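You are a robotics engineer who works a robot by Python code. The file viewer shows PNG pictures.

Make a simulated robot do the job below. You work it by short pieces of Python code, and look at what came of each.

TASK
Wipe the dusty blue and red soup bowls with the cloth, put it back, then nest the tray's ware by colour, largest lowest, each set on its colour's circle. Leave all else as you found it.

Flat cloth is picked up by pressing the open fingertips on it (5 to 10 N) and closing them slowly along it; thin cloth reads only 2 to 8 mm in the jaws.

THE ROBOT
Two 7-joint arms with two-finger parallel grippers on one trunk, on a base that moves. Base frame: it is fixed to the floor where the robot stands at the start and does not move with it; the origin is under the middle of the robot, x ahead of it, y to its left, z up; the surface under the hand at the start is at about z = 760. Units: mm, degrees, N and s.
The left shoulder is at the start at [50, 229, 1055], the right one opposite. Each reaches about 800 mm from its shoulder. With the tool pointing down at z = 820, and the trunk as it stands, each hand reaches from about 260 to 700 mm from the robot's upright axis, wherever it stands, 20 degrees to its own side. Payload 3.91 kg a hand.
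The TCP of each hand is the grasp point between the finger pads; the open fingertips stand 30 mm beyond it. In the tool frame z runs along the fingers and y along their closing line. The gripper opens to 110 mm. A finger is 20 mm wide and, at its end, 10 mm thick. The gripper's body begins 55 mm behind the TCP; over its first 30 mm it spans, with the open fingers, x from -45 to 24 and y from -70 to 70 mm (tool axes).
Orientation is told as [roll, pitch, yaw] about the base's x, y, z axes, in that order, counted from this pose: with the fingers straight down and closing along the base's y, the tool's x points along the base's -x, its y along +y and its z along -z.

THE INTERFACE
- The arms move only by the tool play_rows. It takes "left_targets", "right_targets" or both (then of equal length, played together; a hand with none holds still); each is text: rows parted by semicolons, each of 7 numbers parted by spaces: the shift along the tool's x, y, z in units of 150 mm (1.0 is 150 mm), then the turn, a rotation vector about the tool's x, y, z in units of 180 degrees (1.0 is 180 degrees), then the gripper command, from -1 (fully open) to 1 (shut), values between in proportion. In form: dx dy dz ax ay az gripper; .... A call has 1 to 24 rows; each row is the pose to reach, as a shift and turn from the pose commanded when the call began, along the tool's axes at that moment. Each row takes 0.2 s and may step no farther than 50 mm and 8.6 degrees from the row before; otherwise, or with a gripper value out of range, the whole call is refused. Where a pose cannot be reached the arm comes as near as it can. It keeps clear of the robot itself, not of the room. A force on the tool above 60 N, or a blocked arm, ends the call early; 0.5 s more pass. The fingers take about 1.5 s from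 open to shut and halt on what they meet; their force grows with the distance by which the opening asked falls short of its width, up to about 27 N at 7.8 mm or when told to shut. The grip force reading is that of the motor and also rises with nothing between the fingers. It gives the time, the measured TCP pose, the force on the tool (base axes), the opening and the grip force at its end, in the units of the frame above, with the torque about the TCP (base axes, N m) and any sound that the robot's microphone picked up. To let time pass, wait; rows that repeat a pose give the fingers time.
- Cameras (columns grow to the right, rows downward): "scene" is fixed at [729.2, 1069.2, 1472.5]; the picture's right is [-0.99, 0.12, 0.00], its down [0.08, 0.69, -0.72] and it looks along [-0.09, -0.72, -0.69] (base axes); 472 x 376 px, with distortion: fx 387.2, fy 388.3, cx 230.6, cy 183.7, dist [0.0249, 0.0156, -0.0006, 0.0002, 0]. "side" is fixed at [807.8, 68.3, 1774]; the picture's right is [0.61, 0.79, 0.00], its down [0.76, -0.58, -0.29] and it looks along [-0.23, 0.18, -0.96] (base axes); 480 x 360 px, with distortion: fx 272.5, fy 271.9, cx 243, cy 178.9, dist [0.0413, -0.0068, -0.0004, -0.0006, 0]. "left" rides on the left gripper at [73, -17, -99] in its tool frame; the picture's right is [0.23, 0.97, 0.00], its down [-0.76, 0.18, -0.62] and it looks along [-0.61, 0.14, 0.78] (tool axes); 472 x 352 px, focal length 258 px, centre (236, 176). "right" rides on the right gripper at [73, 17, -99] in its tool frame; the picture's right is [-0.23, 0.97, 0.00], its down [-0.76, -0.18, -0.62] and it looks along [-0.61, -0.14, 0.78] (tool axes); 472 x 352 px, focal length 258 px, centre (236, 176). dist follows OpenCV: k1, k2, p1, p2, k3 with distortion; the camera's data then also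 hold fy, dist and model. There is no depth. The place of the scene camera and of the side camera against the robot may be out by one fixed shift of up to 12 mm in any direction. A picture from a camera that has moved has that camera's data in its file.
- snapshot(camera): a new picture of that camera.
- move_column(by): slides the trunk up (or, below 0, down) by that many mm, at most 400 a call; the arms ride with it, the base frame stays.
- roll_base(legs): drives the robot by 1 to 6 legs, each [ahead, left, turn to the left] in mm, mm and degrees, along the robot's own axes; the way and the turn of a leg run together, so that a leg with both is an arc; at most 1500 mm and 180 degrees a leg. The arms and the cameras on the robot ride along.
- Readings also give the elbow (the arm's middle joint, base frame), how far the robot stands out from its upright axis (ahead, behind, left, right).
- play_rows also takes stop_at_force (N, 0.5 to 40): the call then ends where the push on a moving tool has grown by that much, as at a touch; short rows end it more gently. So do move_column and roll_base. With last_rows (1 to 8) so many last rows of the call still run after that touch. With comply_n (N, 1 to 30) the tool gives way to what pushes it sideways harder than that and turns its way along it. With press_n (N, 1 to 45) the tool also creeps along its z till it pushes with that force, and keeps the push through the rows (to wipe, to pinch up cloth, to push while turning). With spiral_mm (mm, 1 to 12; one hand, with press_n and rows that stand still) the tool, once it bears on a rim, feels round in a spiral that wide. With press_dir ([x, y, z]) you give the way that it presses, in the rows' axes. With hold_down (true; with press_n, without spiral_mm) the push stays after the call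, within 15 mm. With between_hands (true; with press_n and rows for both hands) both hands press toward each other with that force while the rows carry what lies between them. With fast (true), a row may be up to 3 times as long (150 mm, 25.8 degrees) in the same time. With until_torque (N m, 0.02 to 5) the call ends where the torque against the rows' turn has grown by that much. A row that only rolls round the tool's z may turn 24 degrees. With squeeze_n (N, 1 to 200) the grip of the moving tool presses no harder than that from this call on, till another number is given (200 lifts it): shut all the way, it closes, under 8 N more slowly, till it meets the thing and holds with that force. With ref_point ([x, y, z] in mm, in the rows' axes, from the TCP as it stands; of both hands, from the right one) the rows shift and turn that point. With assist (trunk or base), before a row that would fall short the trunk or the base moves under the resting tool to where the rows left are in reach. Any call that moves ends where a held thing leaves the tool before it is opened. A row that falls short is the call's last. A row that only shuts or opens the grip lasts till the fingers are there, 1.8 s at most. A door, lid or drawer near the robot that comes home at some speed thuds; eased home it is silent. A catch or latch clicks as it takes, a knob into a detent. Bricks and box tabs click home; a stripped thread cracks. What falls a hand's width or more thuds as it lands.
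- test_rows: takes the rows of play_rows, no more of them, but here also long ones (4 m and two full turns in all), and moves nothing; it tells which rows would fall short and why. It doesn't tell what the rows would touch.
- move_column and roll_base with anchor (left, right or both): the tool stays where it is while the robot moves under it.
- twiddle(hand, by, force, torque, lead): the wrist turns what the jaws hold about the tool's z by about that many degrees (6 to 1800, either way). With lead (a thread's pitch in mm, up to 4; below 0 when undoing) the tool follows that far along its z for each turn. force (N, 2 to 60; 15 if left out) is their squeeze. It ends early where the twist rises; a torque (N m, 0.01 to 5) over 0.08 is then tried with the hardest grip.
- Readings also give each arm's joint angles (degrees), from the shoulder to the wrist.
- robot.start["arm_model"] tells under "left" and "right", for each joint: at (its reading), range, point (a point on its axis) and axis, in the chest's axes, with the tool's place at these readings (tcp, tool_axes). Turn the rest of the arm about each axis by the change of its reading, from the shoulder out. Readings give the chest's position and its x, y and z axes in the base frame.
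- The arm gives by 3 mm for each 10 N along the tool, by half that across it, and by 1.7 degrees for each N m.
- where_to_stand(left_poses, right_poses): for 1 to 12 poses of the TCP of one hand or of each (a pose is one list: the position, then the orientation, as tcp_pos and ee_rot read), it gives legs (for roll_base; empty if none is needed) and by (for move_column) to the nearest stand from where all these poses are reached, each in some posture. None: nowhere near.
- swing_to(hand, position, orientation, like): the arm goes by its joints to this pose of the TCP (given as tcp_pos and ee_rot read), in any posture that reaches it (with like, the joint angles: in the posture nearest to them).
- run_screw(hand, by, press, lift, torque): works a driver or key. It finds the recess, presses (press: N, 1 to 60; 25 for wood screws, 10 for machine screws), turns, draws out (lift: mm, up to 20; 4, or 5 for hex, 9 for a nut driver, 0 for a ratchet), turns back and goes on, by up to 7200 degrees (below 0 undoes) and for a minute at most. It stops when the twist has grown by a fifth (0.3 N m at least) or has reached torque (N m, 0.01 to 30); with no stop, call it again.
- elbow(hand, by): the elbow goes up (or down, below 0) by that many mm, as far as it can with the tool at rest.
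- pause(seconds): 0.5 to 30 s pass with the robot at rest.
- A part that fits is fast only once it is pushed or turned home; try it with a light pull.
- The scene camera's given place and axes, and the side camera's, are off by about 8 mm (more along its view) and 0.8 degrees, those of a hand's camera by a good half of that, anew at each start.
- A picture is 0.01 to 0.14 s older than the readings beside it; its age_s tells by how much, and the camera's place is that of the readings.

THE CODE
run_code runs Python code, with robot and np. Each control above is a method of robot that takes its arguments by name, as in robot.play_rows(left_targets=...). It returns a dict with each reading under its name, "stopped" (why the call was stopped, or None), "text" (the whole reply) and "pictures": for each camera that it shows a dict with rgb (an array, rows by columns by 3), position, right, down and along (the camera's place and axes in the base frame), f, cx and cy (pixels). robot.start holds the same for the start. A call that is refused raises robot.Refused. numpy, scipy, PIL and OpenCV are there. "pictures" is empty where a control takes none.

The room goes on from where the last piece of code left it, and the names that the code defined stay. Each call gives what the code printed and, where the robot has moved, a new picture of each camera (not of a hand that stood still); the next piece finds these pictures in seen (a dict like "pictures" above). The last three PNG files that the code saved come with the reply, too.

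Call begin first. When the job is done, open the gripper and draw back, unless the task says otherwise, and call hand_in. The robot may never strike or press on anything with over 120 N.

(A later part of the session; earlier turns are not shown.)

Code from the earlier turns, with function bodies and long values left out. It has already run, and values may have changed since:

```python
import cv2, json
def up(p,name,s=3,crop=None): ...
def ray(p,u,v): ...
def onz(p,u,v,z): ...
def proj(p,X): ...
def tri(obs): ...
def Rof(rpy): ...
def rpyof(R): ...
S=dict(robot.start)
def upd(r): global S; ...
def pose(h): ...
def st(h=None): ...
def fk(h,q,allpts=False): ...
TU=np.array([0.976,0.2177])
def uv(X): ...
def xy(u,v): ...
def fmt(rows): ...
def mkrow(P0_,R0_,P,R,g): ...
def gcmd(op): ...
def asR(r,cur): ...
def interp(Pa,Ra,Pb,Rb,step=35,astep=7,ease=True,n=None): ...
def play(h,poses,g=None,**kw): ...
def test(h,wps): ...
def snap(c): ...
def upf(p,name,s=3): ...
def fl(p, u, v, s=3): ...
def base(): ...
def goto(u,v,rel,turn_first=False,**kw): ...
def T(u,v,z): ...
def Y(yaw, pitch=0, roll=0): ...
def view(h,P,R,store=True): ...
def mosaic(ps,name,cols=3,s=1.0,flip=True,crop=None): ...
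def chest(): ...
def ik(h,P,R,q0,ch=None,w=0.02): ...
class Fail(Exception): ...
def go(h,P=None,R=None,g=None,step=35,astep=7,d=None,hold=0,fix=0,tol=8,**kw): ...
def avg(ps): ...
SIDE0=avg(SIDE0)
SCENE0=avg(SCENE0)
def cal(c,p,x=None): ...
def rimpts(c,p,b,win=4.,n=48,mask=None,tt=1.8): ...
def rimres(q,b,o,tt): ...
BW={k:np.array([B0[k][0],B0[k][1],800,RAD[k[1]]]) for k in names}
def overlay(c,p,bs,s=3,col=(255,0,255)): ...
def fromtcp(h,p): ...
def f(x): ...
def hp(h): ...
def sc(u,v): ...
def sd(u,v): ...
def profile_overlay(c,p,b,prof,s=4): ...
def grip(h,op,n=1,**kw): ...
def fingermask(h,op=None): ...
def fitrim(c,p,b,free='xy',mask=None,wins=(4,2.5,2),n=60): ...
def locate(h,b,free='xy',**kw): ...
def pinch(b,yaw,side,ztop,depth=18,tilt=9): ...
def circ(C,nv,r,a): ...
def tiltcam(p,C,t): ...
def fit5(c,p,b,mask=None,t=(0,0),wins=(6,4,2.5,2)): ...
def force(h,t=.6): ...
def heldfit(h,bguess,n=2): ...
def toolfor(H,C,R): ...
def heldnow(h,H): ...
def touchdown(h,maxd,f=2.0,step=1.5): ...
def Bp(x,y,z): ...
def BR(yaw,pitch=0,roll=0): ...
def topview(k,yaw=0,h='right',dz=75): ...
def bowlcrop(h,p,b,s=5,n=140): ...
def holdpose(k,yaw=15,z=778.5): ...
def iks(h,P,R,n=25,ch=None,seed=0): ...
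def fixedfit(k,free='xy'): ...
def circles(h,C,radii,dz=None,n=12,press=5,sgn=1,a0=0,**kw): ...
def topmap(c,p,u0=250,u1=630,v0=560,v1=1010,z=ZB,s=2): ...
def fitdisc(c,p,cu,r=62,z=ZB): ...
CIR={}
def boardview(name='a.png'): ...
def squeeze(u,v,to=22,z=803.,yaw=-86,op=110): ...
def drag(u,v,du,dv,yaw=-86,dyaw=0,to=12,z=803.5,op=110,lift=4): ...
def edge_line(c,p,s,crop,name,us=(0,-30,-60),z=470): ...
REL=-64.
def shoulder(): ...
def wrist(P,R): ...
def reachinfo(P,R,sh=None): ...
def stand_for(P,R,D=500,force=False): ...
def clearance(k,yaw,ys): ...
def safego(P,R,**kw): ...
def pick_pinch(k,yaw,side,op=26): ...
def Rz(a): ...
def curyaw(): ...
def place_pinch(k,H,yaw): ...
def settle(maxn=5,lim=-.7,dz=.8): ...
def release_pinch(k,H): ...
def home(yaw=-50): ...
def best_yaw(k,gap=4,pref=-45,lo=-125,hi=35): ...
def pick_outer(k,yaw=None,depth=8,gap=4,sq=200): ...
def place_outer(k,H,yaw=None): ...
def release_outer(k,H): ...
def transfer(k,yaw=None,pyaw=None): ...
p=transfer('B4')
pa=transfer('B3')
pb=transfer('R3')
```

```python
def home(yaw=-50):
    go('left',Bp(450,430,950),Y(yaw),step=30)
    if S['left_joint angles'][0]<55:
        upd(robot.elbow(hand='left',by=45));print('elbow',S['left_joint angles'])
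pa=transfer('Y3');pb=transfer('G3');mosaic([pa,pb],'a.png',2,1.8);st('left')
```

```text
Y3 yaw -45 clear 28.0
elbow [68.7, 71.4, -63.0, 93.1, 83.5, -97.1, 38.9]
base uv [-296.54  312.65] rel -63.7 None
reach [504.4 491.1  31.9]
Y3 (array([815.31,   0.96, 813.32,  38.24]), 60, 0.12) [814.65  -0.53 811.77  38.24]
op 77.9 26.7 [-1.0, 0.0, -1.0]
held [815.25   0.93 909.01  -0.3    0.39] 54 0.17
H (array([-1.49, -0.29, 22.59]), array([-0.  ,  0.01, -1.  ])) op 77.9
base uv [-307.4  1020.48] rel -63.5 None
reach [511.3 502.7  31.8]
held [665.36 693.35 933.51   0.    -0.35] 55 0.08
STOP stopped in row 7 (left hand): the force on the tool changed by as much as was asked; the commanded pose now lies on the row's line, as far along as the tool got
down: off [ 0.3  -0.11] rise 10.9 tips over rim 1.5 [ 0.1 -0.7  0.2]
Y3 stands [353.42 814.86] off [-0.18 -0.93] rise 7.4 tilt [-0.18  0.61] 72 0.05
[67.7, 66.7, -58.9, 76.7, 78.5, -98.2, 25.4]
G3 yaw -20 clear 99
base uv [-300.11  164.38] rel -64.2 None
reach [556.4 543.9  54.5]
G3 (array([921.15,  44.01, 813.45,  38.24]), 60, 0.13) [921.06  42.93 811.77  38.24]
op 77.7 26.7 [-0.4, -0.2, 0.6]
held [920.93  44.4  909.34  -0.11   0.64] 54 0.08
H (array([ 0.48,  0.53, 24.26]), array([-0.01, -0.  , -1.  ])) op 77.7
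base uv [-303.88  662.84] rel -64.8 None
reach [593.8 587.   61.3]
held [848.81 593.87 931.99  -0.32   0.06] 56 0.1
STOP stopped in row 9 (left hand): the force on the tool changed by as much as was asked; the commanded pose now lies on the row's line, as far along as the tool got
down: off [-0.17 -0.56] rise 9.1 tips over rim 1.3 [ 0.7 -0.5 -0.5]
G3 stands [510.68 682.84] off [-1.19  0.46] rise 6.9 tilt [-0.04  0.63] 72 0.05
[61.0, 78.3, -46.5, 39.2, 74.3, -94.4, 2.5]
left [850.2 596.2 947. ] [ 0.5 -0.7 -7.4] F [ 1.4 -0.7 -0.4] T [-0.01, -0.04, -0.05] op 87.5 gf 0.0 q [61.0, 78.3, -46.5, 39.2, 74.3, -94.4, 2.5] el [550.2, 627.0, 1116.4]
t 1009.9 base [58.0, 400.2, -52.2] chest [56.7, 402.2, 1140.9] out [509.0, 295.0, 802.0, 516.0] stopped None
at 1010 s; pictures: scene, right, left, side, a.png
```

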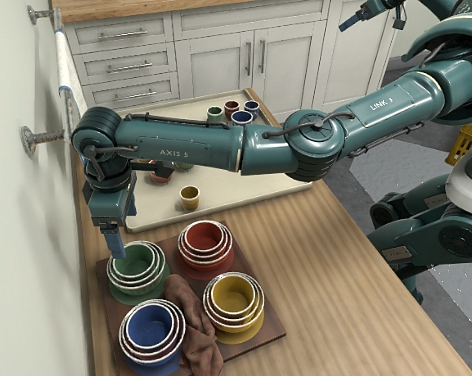

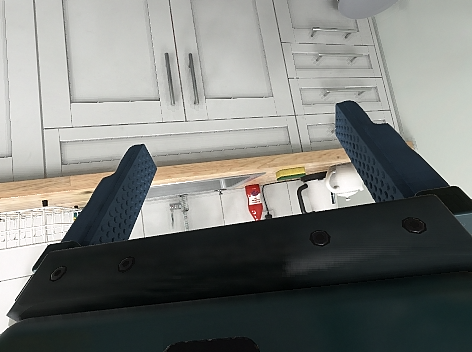

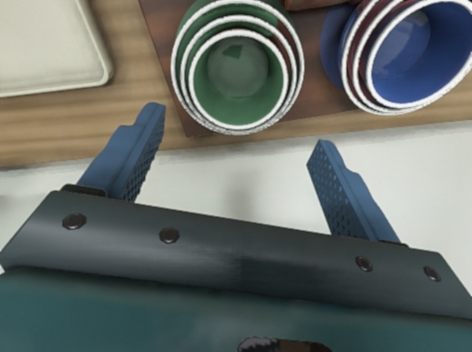

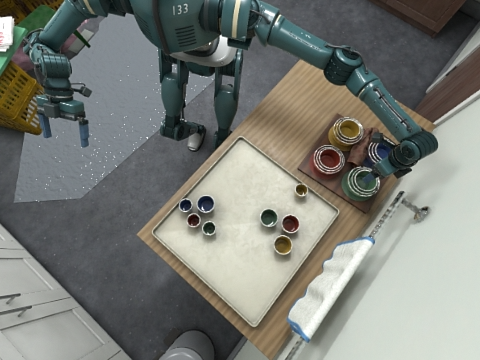

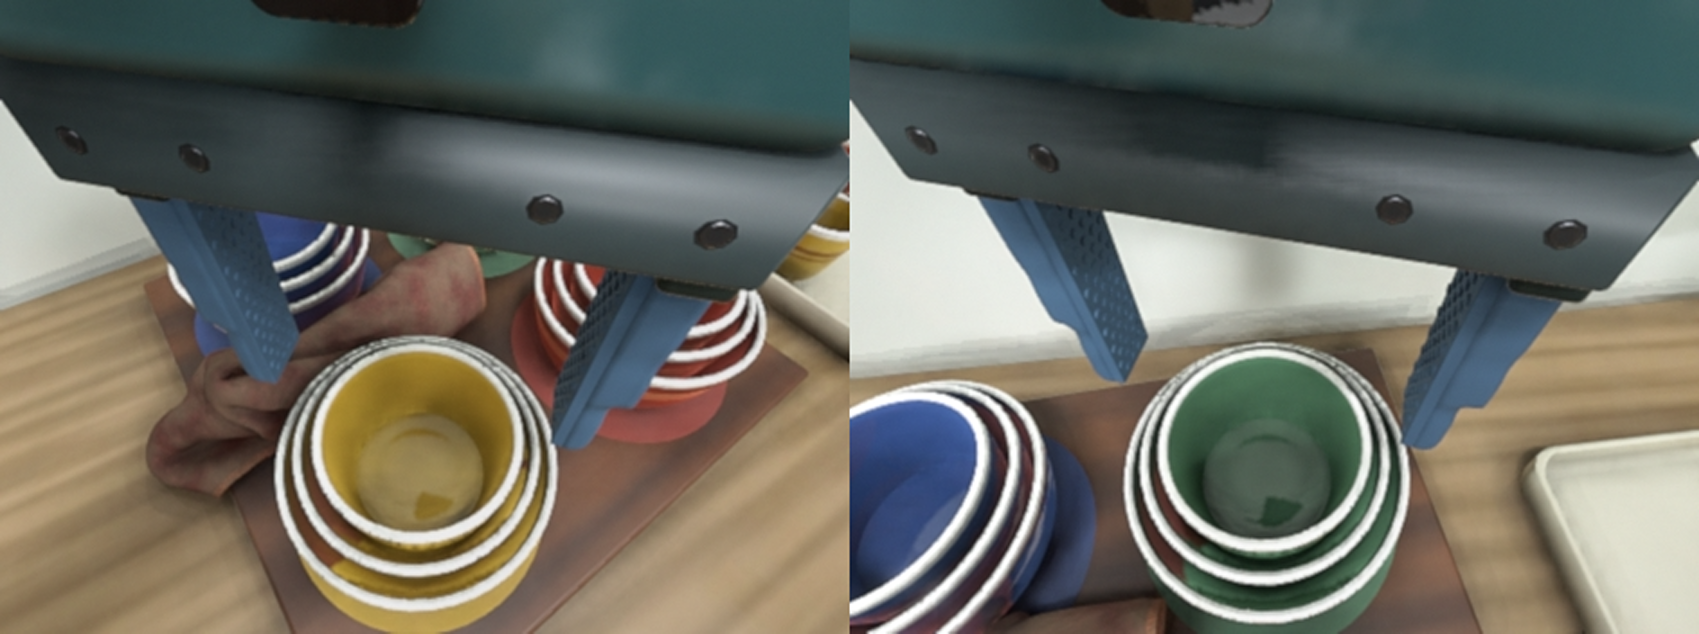

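```python
pick_outer.__defaults__=(None,7.0,4,200)
pa=transfer('R2');pb=transfer('G2');mosaic([pa,pb],'a.png',2,1.8);st('left')
```

```text
R2 yaw -25 clear 10.4
base uv [-300.07  502.16] rel -64.9 None
reach [514.4 500.8  46. ]
R2 (array([805.16, 289.67, 812.94,  30.28]), 60, 0.11) [804.21 288.49 811.77  30.28]
op 62.7 26.9 [0.0, 0.4, 0.0]
held [803.61 290.46 908.25  -0.51   0.03] 52 0.07
H (array([-0.07,  0.17, 23.95]), array([-0.  ,  0.01, -1.  ])) op 62.7
base uv [-294.96  868.64] rel -64.9 None
reach [507.2 500.1  35. ]
held [709.73 554.18 932.86   0.36   0.01] 52 0.08
STOP stopped in row 10 (left hand): the force on the tool changed by as much as was asked; the commanded pose now lies on the row's line, as far along as the tool got
down: off [1.57 0.35] rise 6.6 tips over rim -0.6 [0.5 0.2 0.4]
R2 stands [365.77 670.47] off [ 0.84 -0.41] rise 7.0 tilt [-0.04  0.6 ] 72 0.05
[54.7, 67.2, -39.6, 77.6, 72.5, -104.0, 42.4]
G2 yaw -45 clear 54.5
elbow [72.0, 71.8, -68.3, 94.2, 84.6, -94.6, 40.4]
base uv [-301.68  603.34] rel -64.3 None
reach [515.1 501.6  27.6]
G2 (array([741.76, 241.74, 813.47,  30.28]), 60, 0.11) [741.46 242.06 811.77  30.28]
op 62.9 26.6 [0.2, 0.1, 0.2]
held [741.14 241.54 908.27   0.18   0.13] 53 0.12
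H (array([-0.35, -0.54, 23.23]), array([-0.01, -0.  , -1.  ])) op 62.9
base uv [-299.31  659.88] rel -64.4 None
reach [589.7 583.4  61.4]
held [850.51 596.42 932.61  -0.85  -0.57] 51 0.12
STOP stopped in row 8 (left hand): the force on the tool changed by as much as was asked; the commanded pose now lies on the row's line, as far along as the tool got
down: off [1.18 0.05] rise 8.3 tips over rim -0.3 [-0.6 -0.3  0.4]
G2 stands [509.1  681.32] off [-1.21 -1.83] rise 8.0 tilt [-0.34  1.05] 72 0.06
[67.7, 79.8, -57.2, 40.9, 78.4, -94.5, -21.2]
left [849.4 596.7 954.7] [  0.7   0.6 -32.6] F [0.1 0.3 0.2] T [-0.01, 0.0, 0.01] op 70.6 gf 0.1 q [67.7, 79.8, -57.2, 40.9, 78.4, -94.5, -21.2] el [553.5, 632.9, 1125.6]
t 1083.1 base [63.2, 398.2, -51.8] chest [60.5, 399.1, 1144.0] out [509.0, 295.0, 802.0, 517.0] stopped None
at 1083 s; pictures: scene, right, left, side, a.png
```

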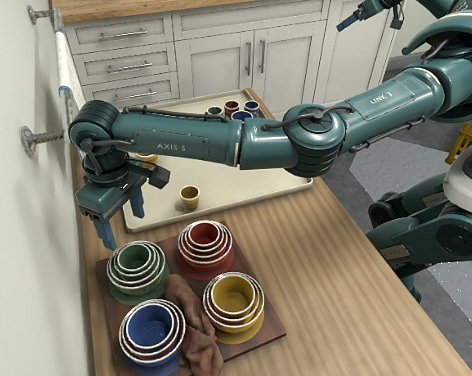

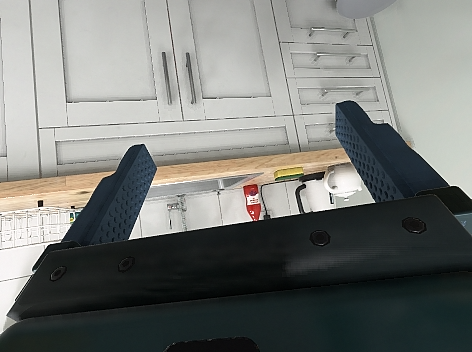

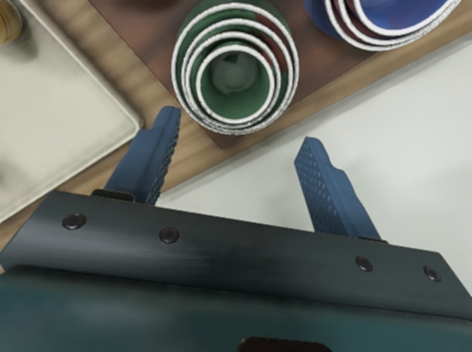

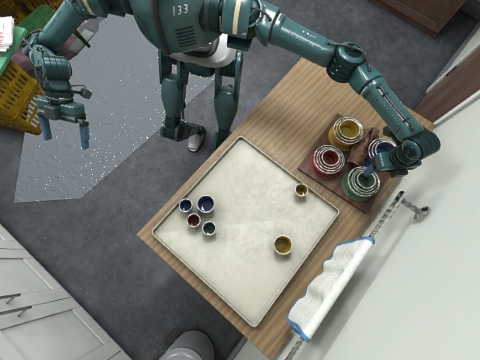

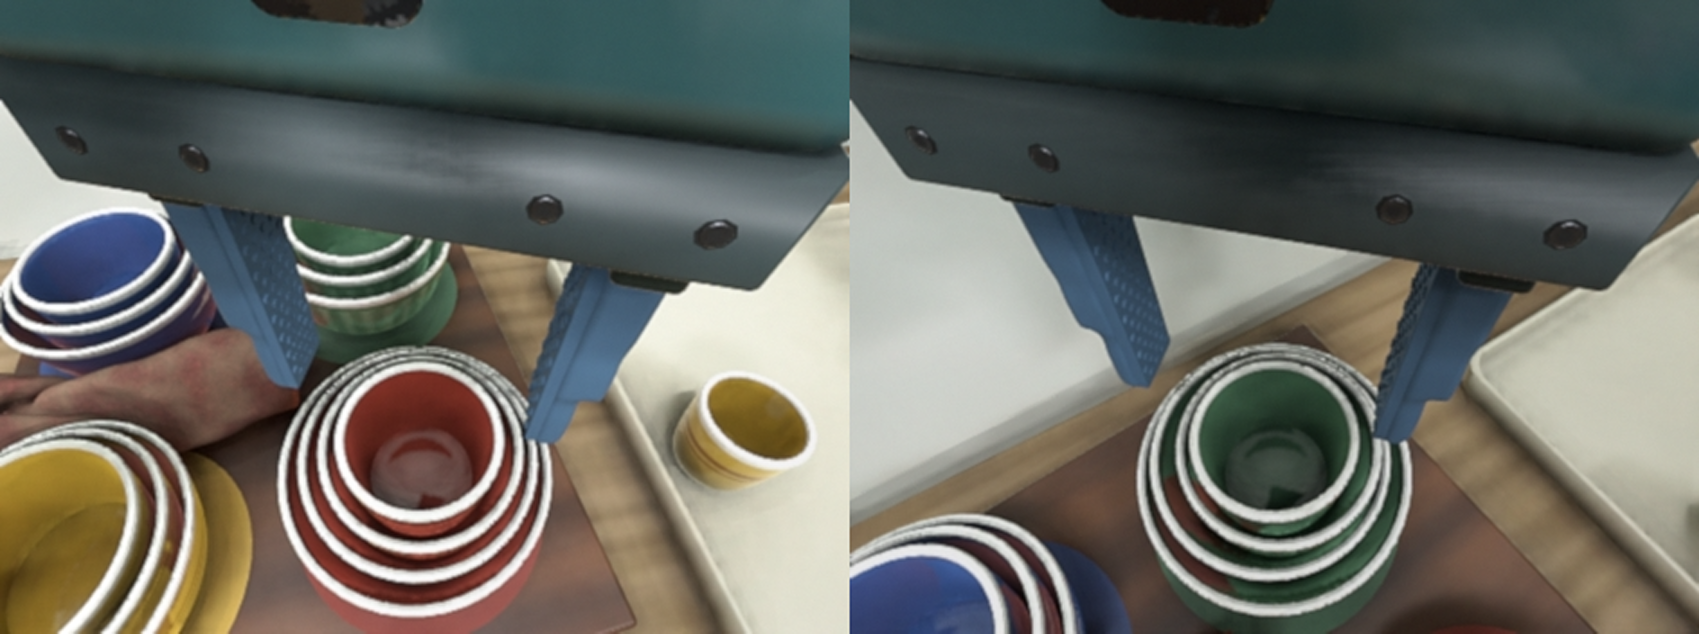

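```python
pa=transfer('Y2');pb=transfer('B2');mosaic([pa,pb],'a.png',2,1.8);st('left')
```

```text
Y2 yaw -20 clear 99
base uv [-303.76  350.12] rel -64.7 None
reach [518.7 504.   54.8]
Y2 (array([843.22, 222.06, 813.19,  30.28]), 60, 0.1) [842.97 220.84 811.77  30.28]
op 63.0 26.7 [-0.5, 0.3, 0.3]
held [842.02 221.96 910.61  -1.17   0.51] 50 0.12
H (array([-0.37,  0.16, 23.99]), array([-0.01,  0.02, -1.  ])) op 63.0
base uv [-296.85 1014.96] rel -65.5 None
reach [497.7 488.9  34.2]
held [666.67 690.23 930.09   0.97  -0.4 ] 54 0.07
STOP stopped in row 9 (left hand): the force on the tool changed by as much as was asked; the commanded pose now lies on the row's line, as far along as the tool got
down: off [-0.66 -0.95] rise 7.1 tips over rim 0.1 [0.1 1.3 1. ]
Y2 stands [352.5  815.18] off [-0.97  0.11] rise 6.9 tilt [-0.11  0.79] 72 0.06
[58.9, 70.6, -49.7, 81.0, 78.3, -98.9, 51.4]
B2 yaw -90 clear 15.5
base uv [-297.37  653.91] rel -65.6 None
reach [505.  489.3  -0.9]
B2 (array([565.43,  95.91, 813.36,  30.28]), 60, 0.09) [565.23  95.2  811.77  30.28]
op 61.9 26.8 [0.4, -0.3, 0.1]
held [566.9   94.4  908.77  -0.64   1.46] 52 0.13
H (array([-1.26,  0.81, 25.43]), array([ 0.01,  0.03, -1.  ])) op 61.1
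base uv [-302.95  805.26] rel -63.6 None
reach [582.6 575.2  59.8]
held [814.61 731.5  931.32  -0.06  -0.4 ] 52 0.13
STOP stopped in row 11 (left hand): the force on the tool changed by as much as was asked; the commanded pose now lies on the row's line, as far along as the tool got
down: off [-0.19 -0.36] rise 6.9 tips over rim 1.2 [0.6 0.9 0. ]
B2 stands [507.47 823.95] off [ 1.09 -0.31] rise 8.2 tilt [-0.09  1.02] 72 0.04
[55.6, 80.3, -44.6, 46.1, 76.6, -94.0, -43.7]
left [811.2 735.1 954.1] [  1.2   0.9 -58. ] F [0.6 0.2 0.4] T [0.0, -0.02, -0.07] op 71.1 gf 0.1 q [55.6, 80.3, -44.6, 46.1, 76.6, -94.0, -43.7] el [512.9, 783.0, 1125.5]
t 1166.4 base [27.9, 539.4, -51.0] chest [29.9, 537.6, 1152.0] out [509.0, 295.0, 789.0, 518.0] stopped None
at 1166 s; pictures: scene, right, left, side, a.png
```

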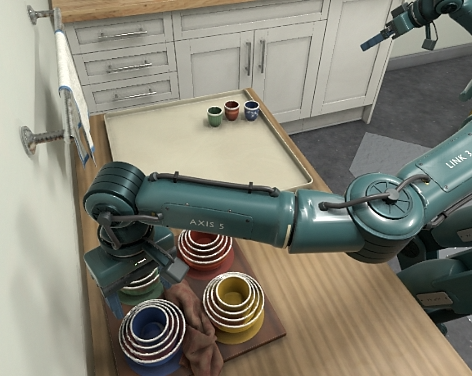

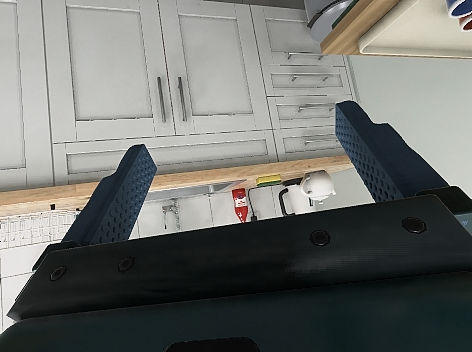

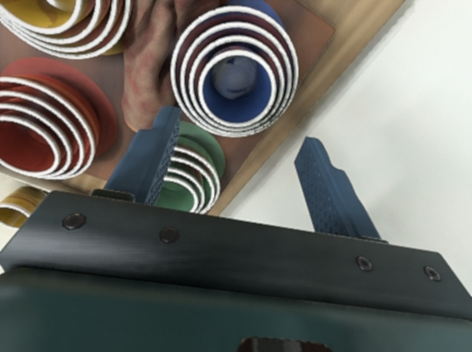

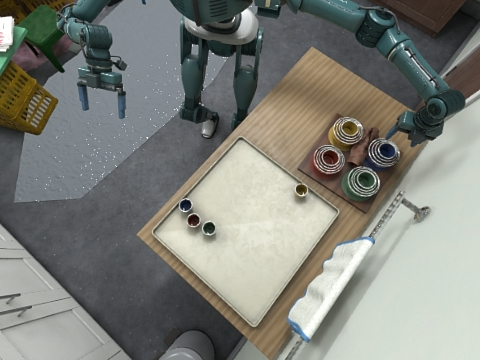

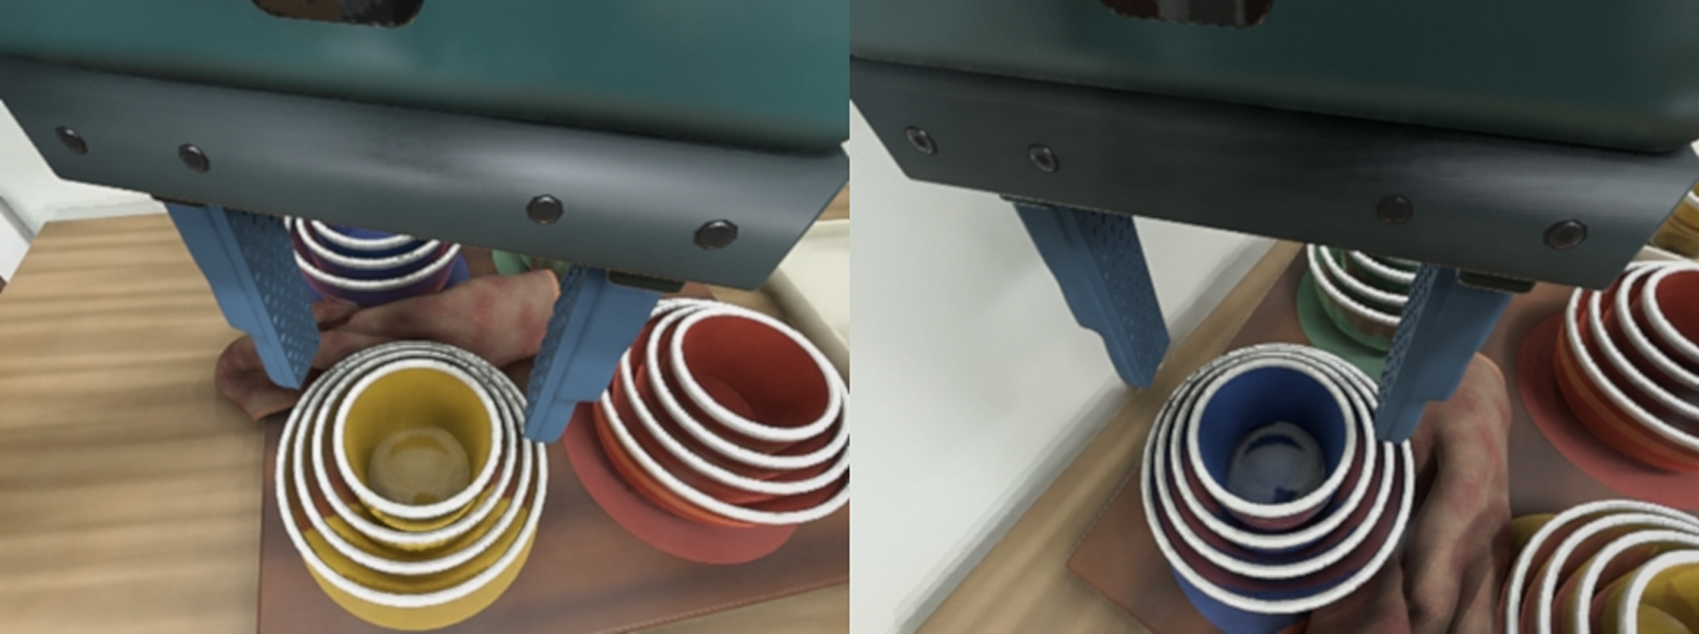

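```python
pa=transfer('Y1');pb=transfer('G1');mosaic([pa,pb],'a.png',2,1.8);st('left')
```

```text
Y1 yaw -45 clear 99
Y1 (array([734.67, 400.35, 814.38,  22.31]), 60, 0.13) [734.94 399.93 811.77  22.31]
op 45.3 27.1 [0.5, 1.1, 0.7]
held [733.14 399.94 908.76  -0.56  -0.59] 46 0.14
H (array([ 0.09, -0.67, 24.95]), array([ 0.01,  0.  , -1.  ])) op 45.3
held [666.08 691.17 933.37  -0.05  -1.16] 41 0.11
STOP stopped in row 9 (left hand): the force on the tool changed by as much as was asked; the commanded pose now lies on the row's line, as far along as the tool got
down: off [ 0.56 -1.32] rise 8.9 tips over rim 1.1 [ 0.2 -0.3 -0.2]
Y1 stands [350.   816.11] off [-2.65  0.36] rise 8.9 tilt [-0.01  1.17] 72 0.06
[41.0, 109.5, -56.0, 96.9, 104.1, -77.2, 8.6]
G1 yaw -25 clear 13.9
elbow [70.5, 71.8, -67.1, 93.9, 84.5, -94.6, 59.4]
base uv [-298.32  563.76] rel -63.6 None
reach [512.7 497.3   5.5]
G1 (array([644.03,  54.23, 814.23,  22.31]), 60, 0.11) [643.15  54.05 811.77  22.31]
op 46.6 26.6 [0.3, -0.3, 0.4]
held [644.32  53.64 908.49  -0.37  -0.37] 50 0.07
H (array([ 1.39, -0.03, 25.21]), array([ 0.,  0., -1.])) op 46.6
base uv [-301.97  659.45] rel -63.7 None
reach [591.2 585.1  60.1]
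held [850.09 594.48 935.02  -0.89  -0.67] 50 0.12
STOP stopped in row 11 (left hand): the force on the tool changed by as much as was asked; the commanded pose now lies on the row's line, as far along as the tool got
down: off [-0.78  0.48] rise 6.6 tips over rim -0.3 [-0.1  0.1 -0.1]
G1 stands [508.22 678.92] off [-0.34 -2.53] rise 7.5 tilt [0.21 1.24] 72 0.06
[69.0, 78.4, -58.0, 40.1, 77.6, -95.2, -0.9]
left [849.4 595.3 961. ] [  1.    1.  -12.1] F [0.  0.2 0.6] T [0.0, -0.02, -0.01] op 55.4 gf 0.1 q [69.0, 78.4, -58.0, 40.1, 77.6, -95.2, -0.9] el [552.5, 631.3, 1132.5]
t 1238.7 base [60.6, 397.4, -51.1] chest [62.2, 396.9, 1151.7] out [509.0, 295.0, 795.0, 517.0] stopped None
at 1239 s; pictures: scene, right, left, side, a.png
```

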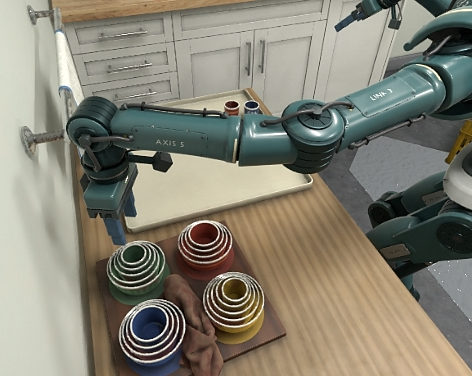

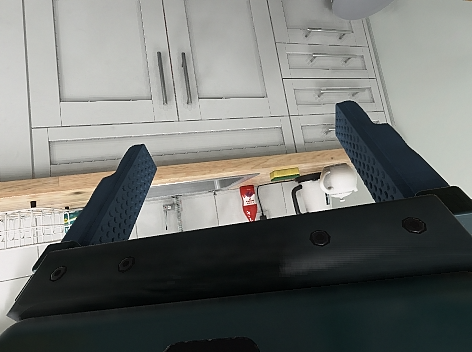

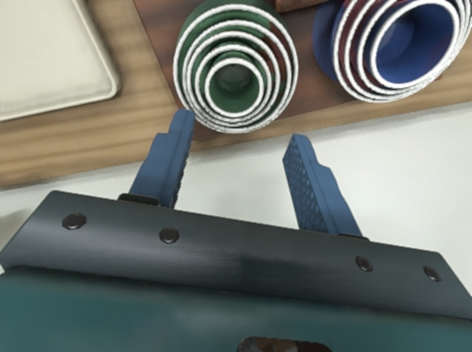

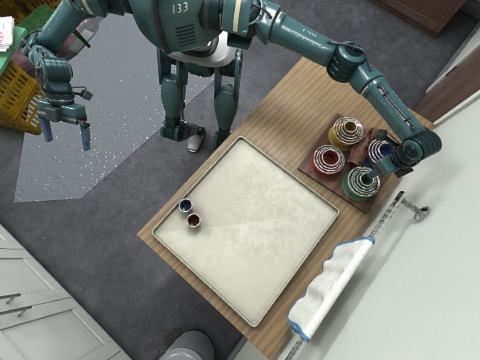

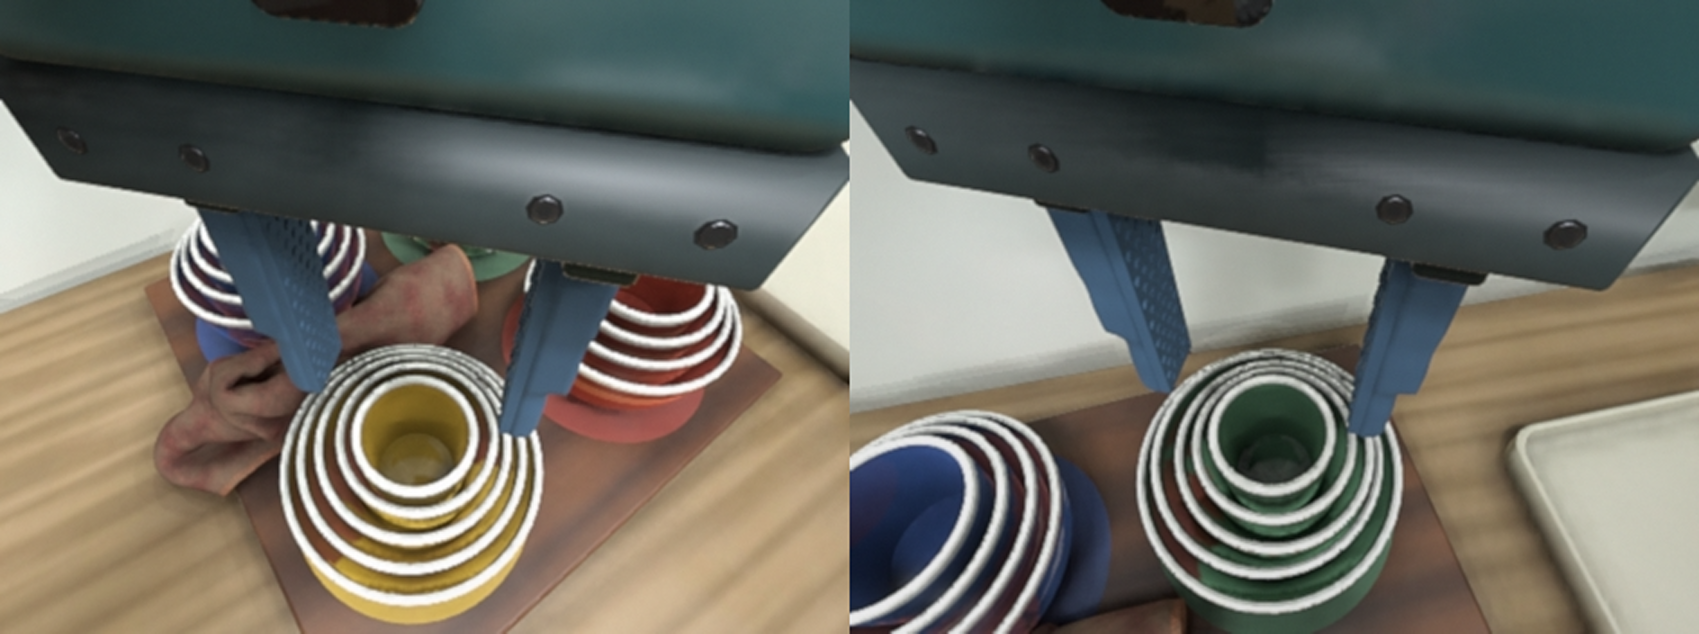

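```python
pa=transfer('R1');pb=transfer('B1');mosaic([pa,pb],'a.png',2,1.8);st('left')
```

```text
R1 yaw -45 clear 21.9
R1 (array([587.12,  27.06, 813.58,  22.31]), 60, 0.1) [587.47  26.76 811.77  22.31]
op 46.3 27.0 [-0.2, 0.1, 0.6]
held [588.64  26.47 907.    -2.45  -2.76] 50 0.31
H (array([-2.43, -0.07, 25.39]), array([ 0.07,  0.01, -1.  ])) op 46.3
held [709.67 555.03 934.6    2.     0.85] 35 0.11
STOP stopped in row 9 (left hand): the force on the tool changed by as much as was asked; the commanded pose now lies on the row's line, as far along as the tool got
down: off [ 0.04 -0.3 ] rise 8.4 tips over rim 0.9 [-0.4  0.2  0. ]
R1 stands [365.17 672.71] off [-1.08  2.05] rise 8.4 tilt [0.01 0.62] 72 0.05
[54.1, 105.3, -63.9, 93.1, 99.6, -82.8, 7.4]
B1 yaw -45 clear 99
B1 (array([525.76,  35.48, 813.77,  22.31]), 60, 0.1) [526.09  35.37 811.77  22.31]
op 46.5 27.0 [0.0, 0.0, 0.1]
held [527.16  34.67 906.93  -3.17  -2.74] 50 0.22
H (array([-1.89, -0.19, 25.56]), array([ 0.07,  0.02, -1.  ])) op 46.5
base uv [-299.1   788.52] rel -63.7 None
reach [592.7 587.   60.4]
held [815.68 732.14 934.62   1.57   1.59] 45 0.17
STOP stopped in row 10 (left hand): the force on the tool changed by as much as was asked; the commanded pose now lies on the row's line, as far along as the tool got
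down: off [0.73 0.15] rise 6.5 tips over rim -0.3 [-0.3  0.4  0.4]
B1 stands [505.13 825.46] off [-2.61  0.97] rise 7.7 tilt [-0.08  1.32] 72 0.06
[58.0, 80.4, -44.6, 43.7, 75.4, -97.9, -20.5]
left [813.2 733.3 963. ] [  0.3   2.4 -32.1] F [-0.3 -1.4  0.8] T [0.0, 0.01, 0.01] op 55.2 gf 0.0 q [58.0, 80.4, -44.6, 43.7, 75.4, -97.9, -20.5] el [523.6, 772.8, 1126.9]
t 1312.9 base [35.2, 524.0, -51.1] chest [35.7, 524.8, 1149.2] out [509.0, 295.0, 797.0, 517.0] stopped None
at 1313 s; pictures: scene, right, left, side, a.png
```

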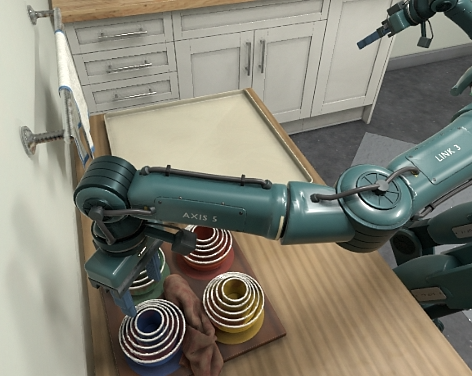

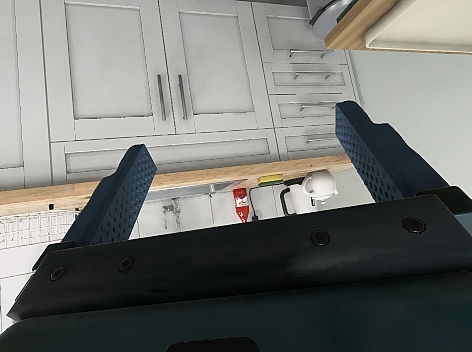

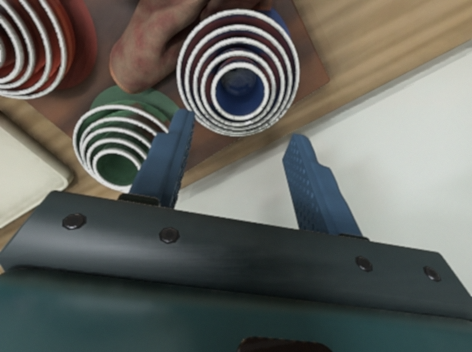

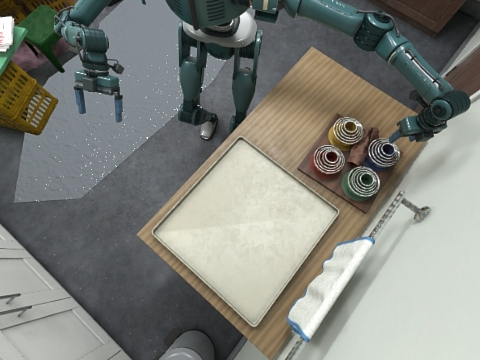

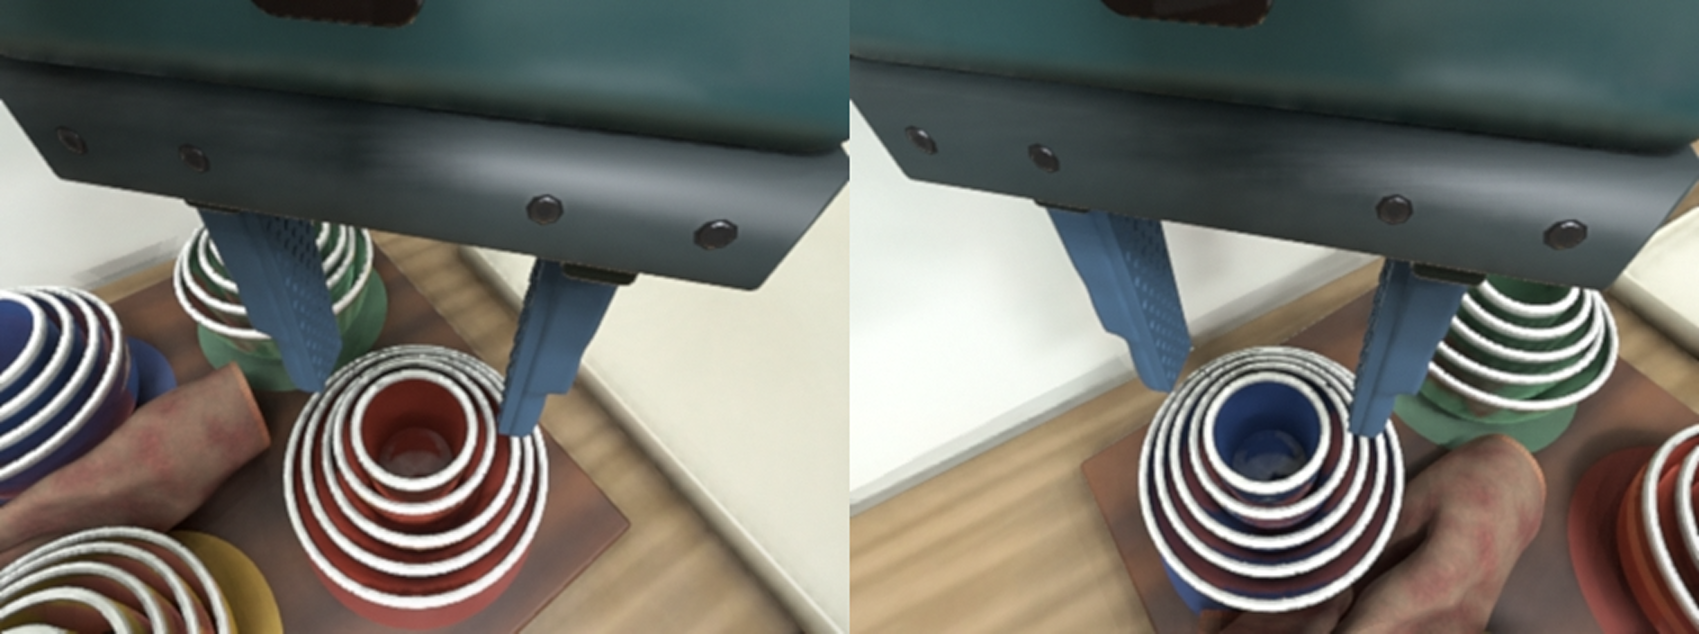

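```python
go('left',T(420,830,975),step=25,g=-1);go('left',Bp(450,430,975),Y(-80),step=30)
goto(-305,1080,REL)
safego(T(400,1010,930),Y(-86,-10),step=30);safego(T(430,990,850),Y(-86,-32),step=20,hold=2)
fa=hp('left');up(fa['rgb'][::-1,::-1],'a.png',4,(60,110,430,352))
safego(T(420,1000,960),Y(-86,0),step=25);safego(T(433,830,1010),Y(-86,12),step=25,hold=2)
fb=hp('left');upf(fb,'b.png',3)
go('left',Bp(450,430,990),Y(-60),step=30)
goto(-430,1080,REL);upd(robot.pause(seconds=2));st()
SF=avg([snap('side') for i in range(3)]);CF=avg([snap('scene') for i in range(3)])
for c in 'BRGY':
    print(c,'set centre off circle',(uv(BW[c+'5'])-CIR[c]).round(1),[round(BW[c+str(i)][2],1) for i in range(5,0,-1)])
up(np.vstack([np.hstack([cv2.resize(p['rgb'][100:360,130:450],None,fx=2.6,fy=2.6,interpolation=cv2.INTER_CUBIC) for p in (SIDE0,SF)])]),'c.png',1)
```

```text
base uv [-303.2  1079.28] rel -64.2 None
left hand would fall short: row 1 (row 1: the arm is stretched; short by 5.0 mm and 0.0 degrees; no clear posture reaches the last pose from here; it does with the base 100.0 mm ahead and 0.0 to the left; it does with the tool turned by [-7.0, -13.0, -2.0] degrees about the base axes; with assist the robot looks for a place from which the rows are in reach)
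Traceback (most recent call last):
  File "code70", line 6, in <module>
    safego(T(420,1000,960),Y(-86,0),step=25);safego(T(433,830,1010),Y(-86,12),step=25,hold=2)
                                             ~~~~~~^^^^^^^^^^^^^^^^^^^^^^^^^^^^^^^^^^^^^^^^^^
  File "code52", line 31, in safego
    if not t.startswith('every'): print(t);raise Fail('not in reach')
                                           ^^^^^^^^^^^^^^^^^^^^^^^^^^
Fail: not in reach
at 1327 s; pictures: scene, right, left, side, a.png
```

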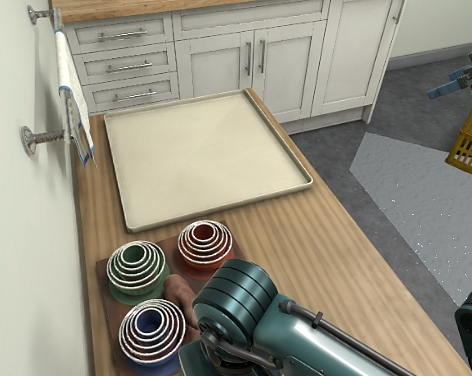

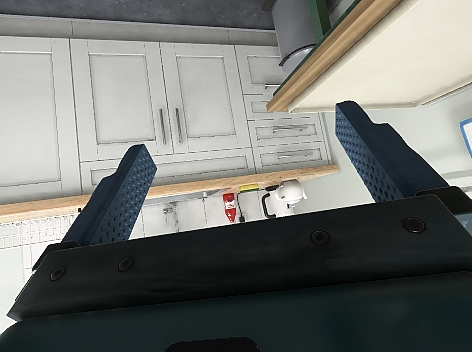

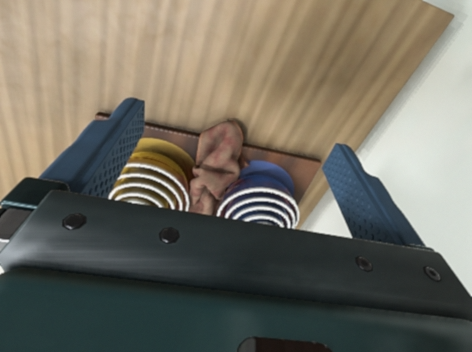

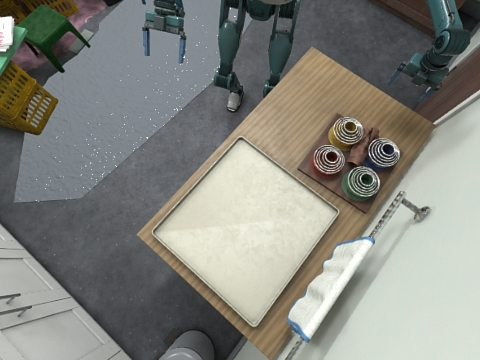

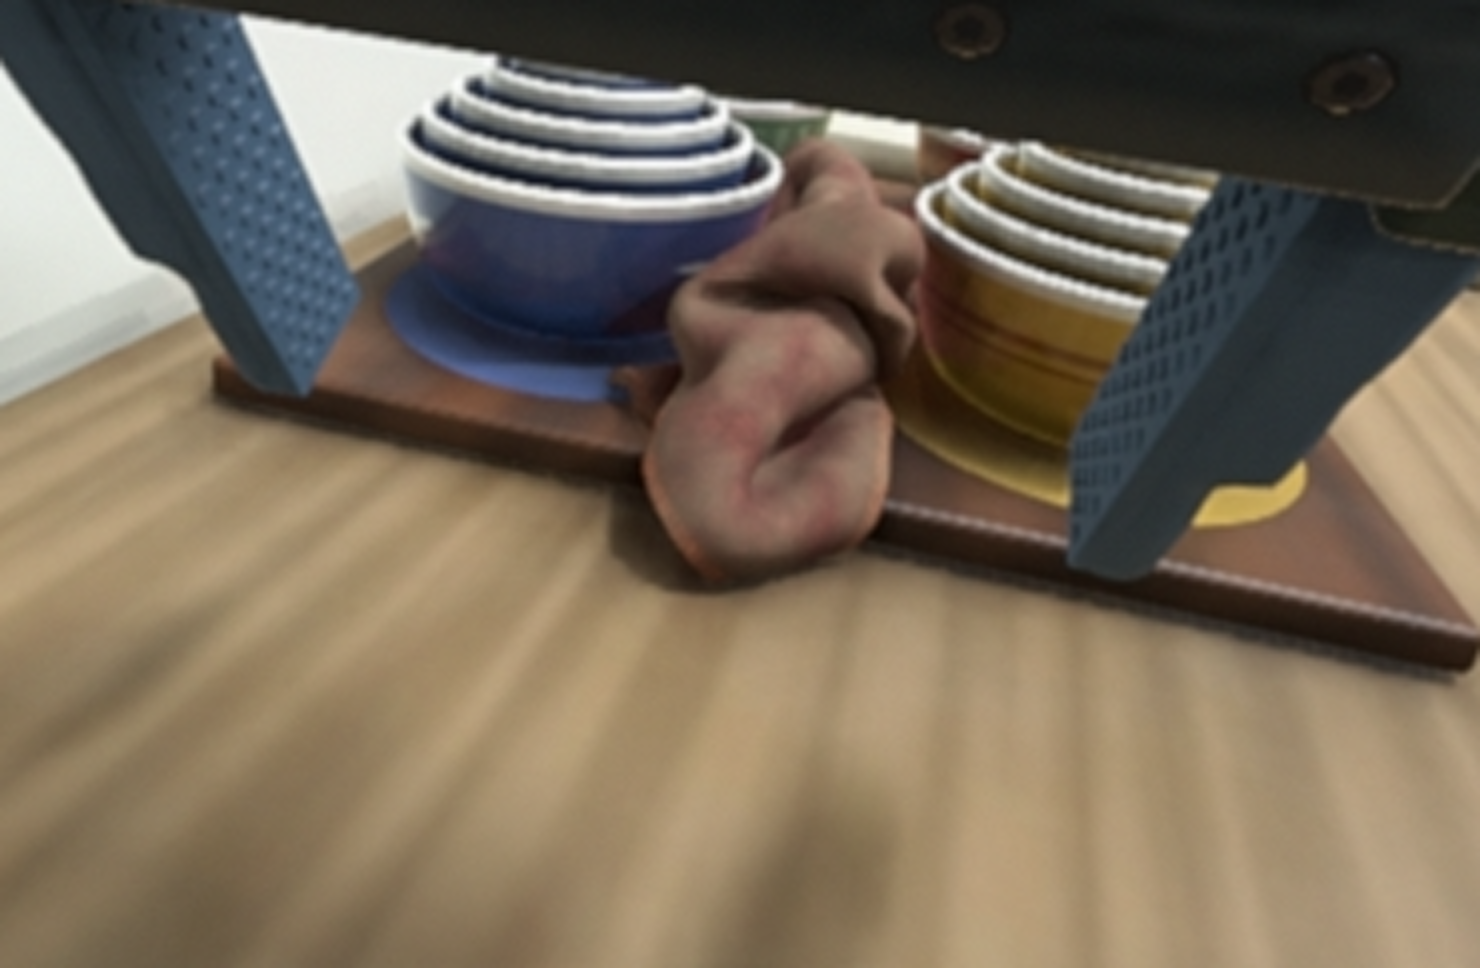

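```python
safego(T(425,880,1010),Y(-86,3),step=25,hold=2)
fb=hp('left');up(fb['rgb'][::-1,::-1],'b.png',4,(60,110,430,352))
go('left',Bp(450,430,990),Y(-60),step=30)
goto(-520,1080,REL);upd(robot.pause(seconds=2));st()
SF=avg([snap('side') for i in range(3)]);CF=avg([snap('scene') for i in range(3)])
for c in 'BRGY':
    print(c,'set centre off circle',(uv(BW[c+'5'])-CIR[c]).round(1),[float(round(BW[c+str(i)][2],1)) for i in range(5,0,-1)])
up(np.hstack([p['rgb'][90:360,130:450] for p in (SIDE0,SF)]),'c.png',2.7)
up(np.hstack([p['rgb'][:,:330] for p in (SCENE0,CF)]),'a.png',2.6)
```

```text
base uv [-513.99 1078.65] rel -64.3 None
left [374.5 672.9 987.7] [ -0.1   0.1 -47.8] F [-0.7 -0.1  0.1] T [0.0, 0.0, 0.01] op 109.7 gf 0.2 q [58.6, 66.6, -44.2, 93.2, 78.6, -106.9, 23.7] el [265.5, 940.3, 1098.1]
right [-118.2  240.1 1003.6] [  0.1 -44.9 -51.6] F [ 0.7 -0.7  0.6] T [-0.04, 0.02, -0.05] op 109.9 gf 0.1 q [38.4, 46.5, -32.9, 129.4, 33.0, -93.3, 48.8] el [-464.6, 325.5, 990.7]
t 1335.0 base [-237.8, 759.9, -51.7] chest [-238.6, 758.5, 1155.2] out [509.0, 295.0, 574.0, 518.0] stopped None
B set centre off circle [5.3 0. ] [820.7, 828.8, 836.1, 844.2, 851.9]
R set centre off circle [-0.5  1.1] [821.0, 829.1, 836.1, 843.1, 851.4]
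G set centre off circle [-0.6  0.6] [821.8, 829.3, 836.2, 844.2, 851.7]
Y set centre off circle [-3.1 -0.4] [820.4, 828.8, 836.2, 843.1, 852.0]
at 1335 s; pictures: scene, right, left, side, b.png, c.png, a.png
```

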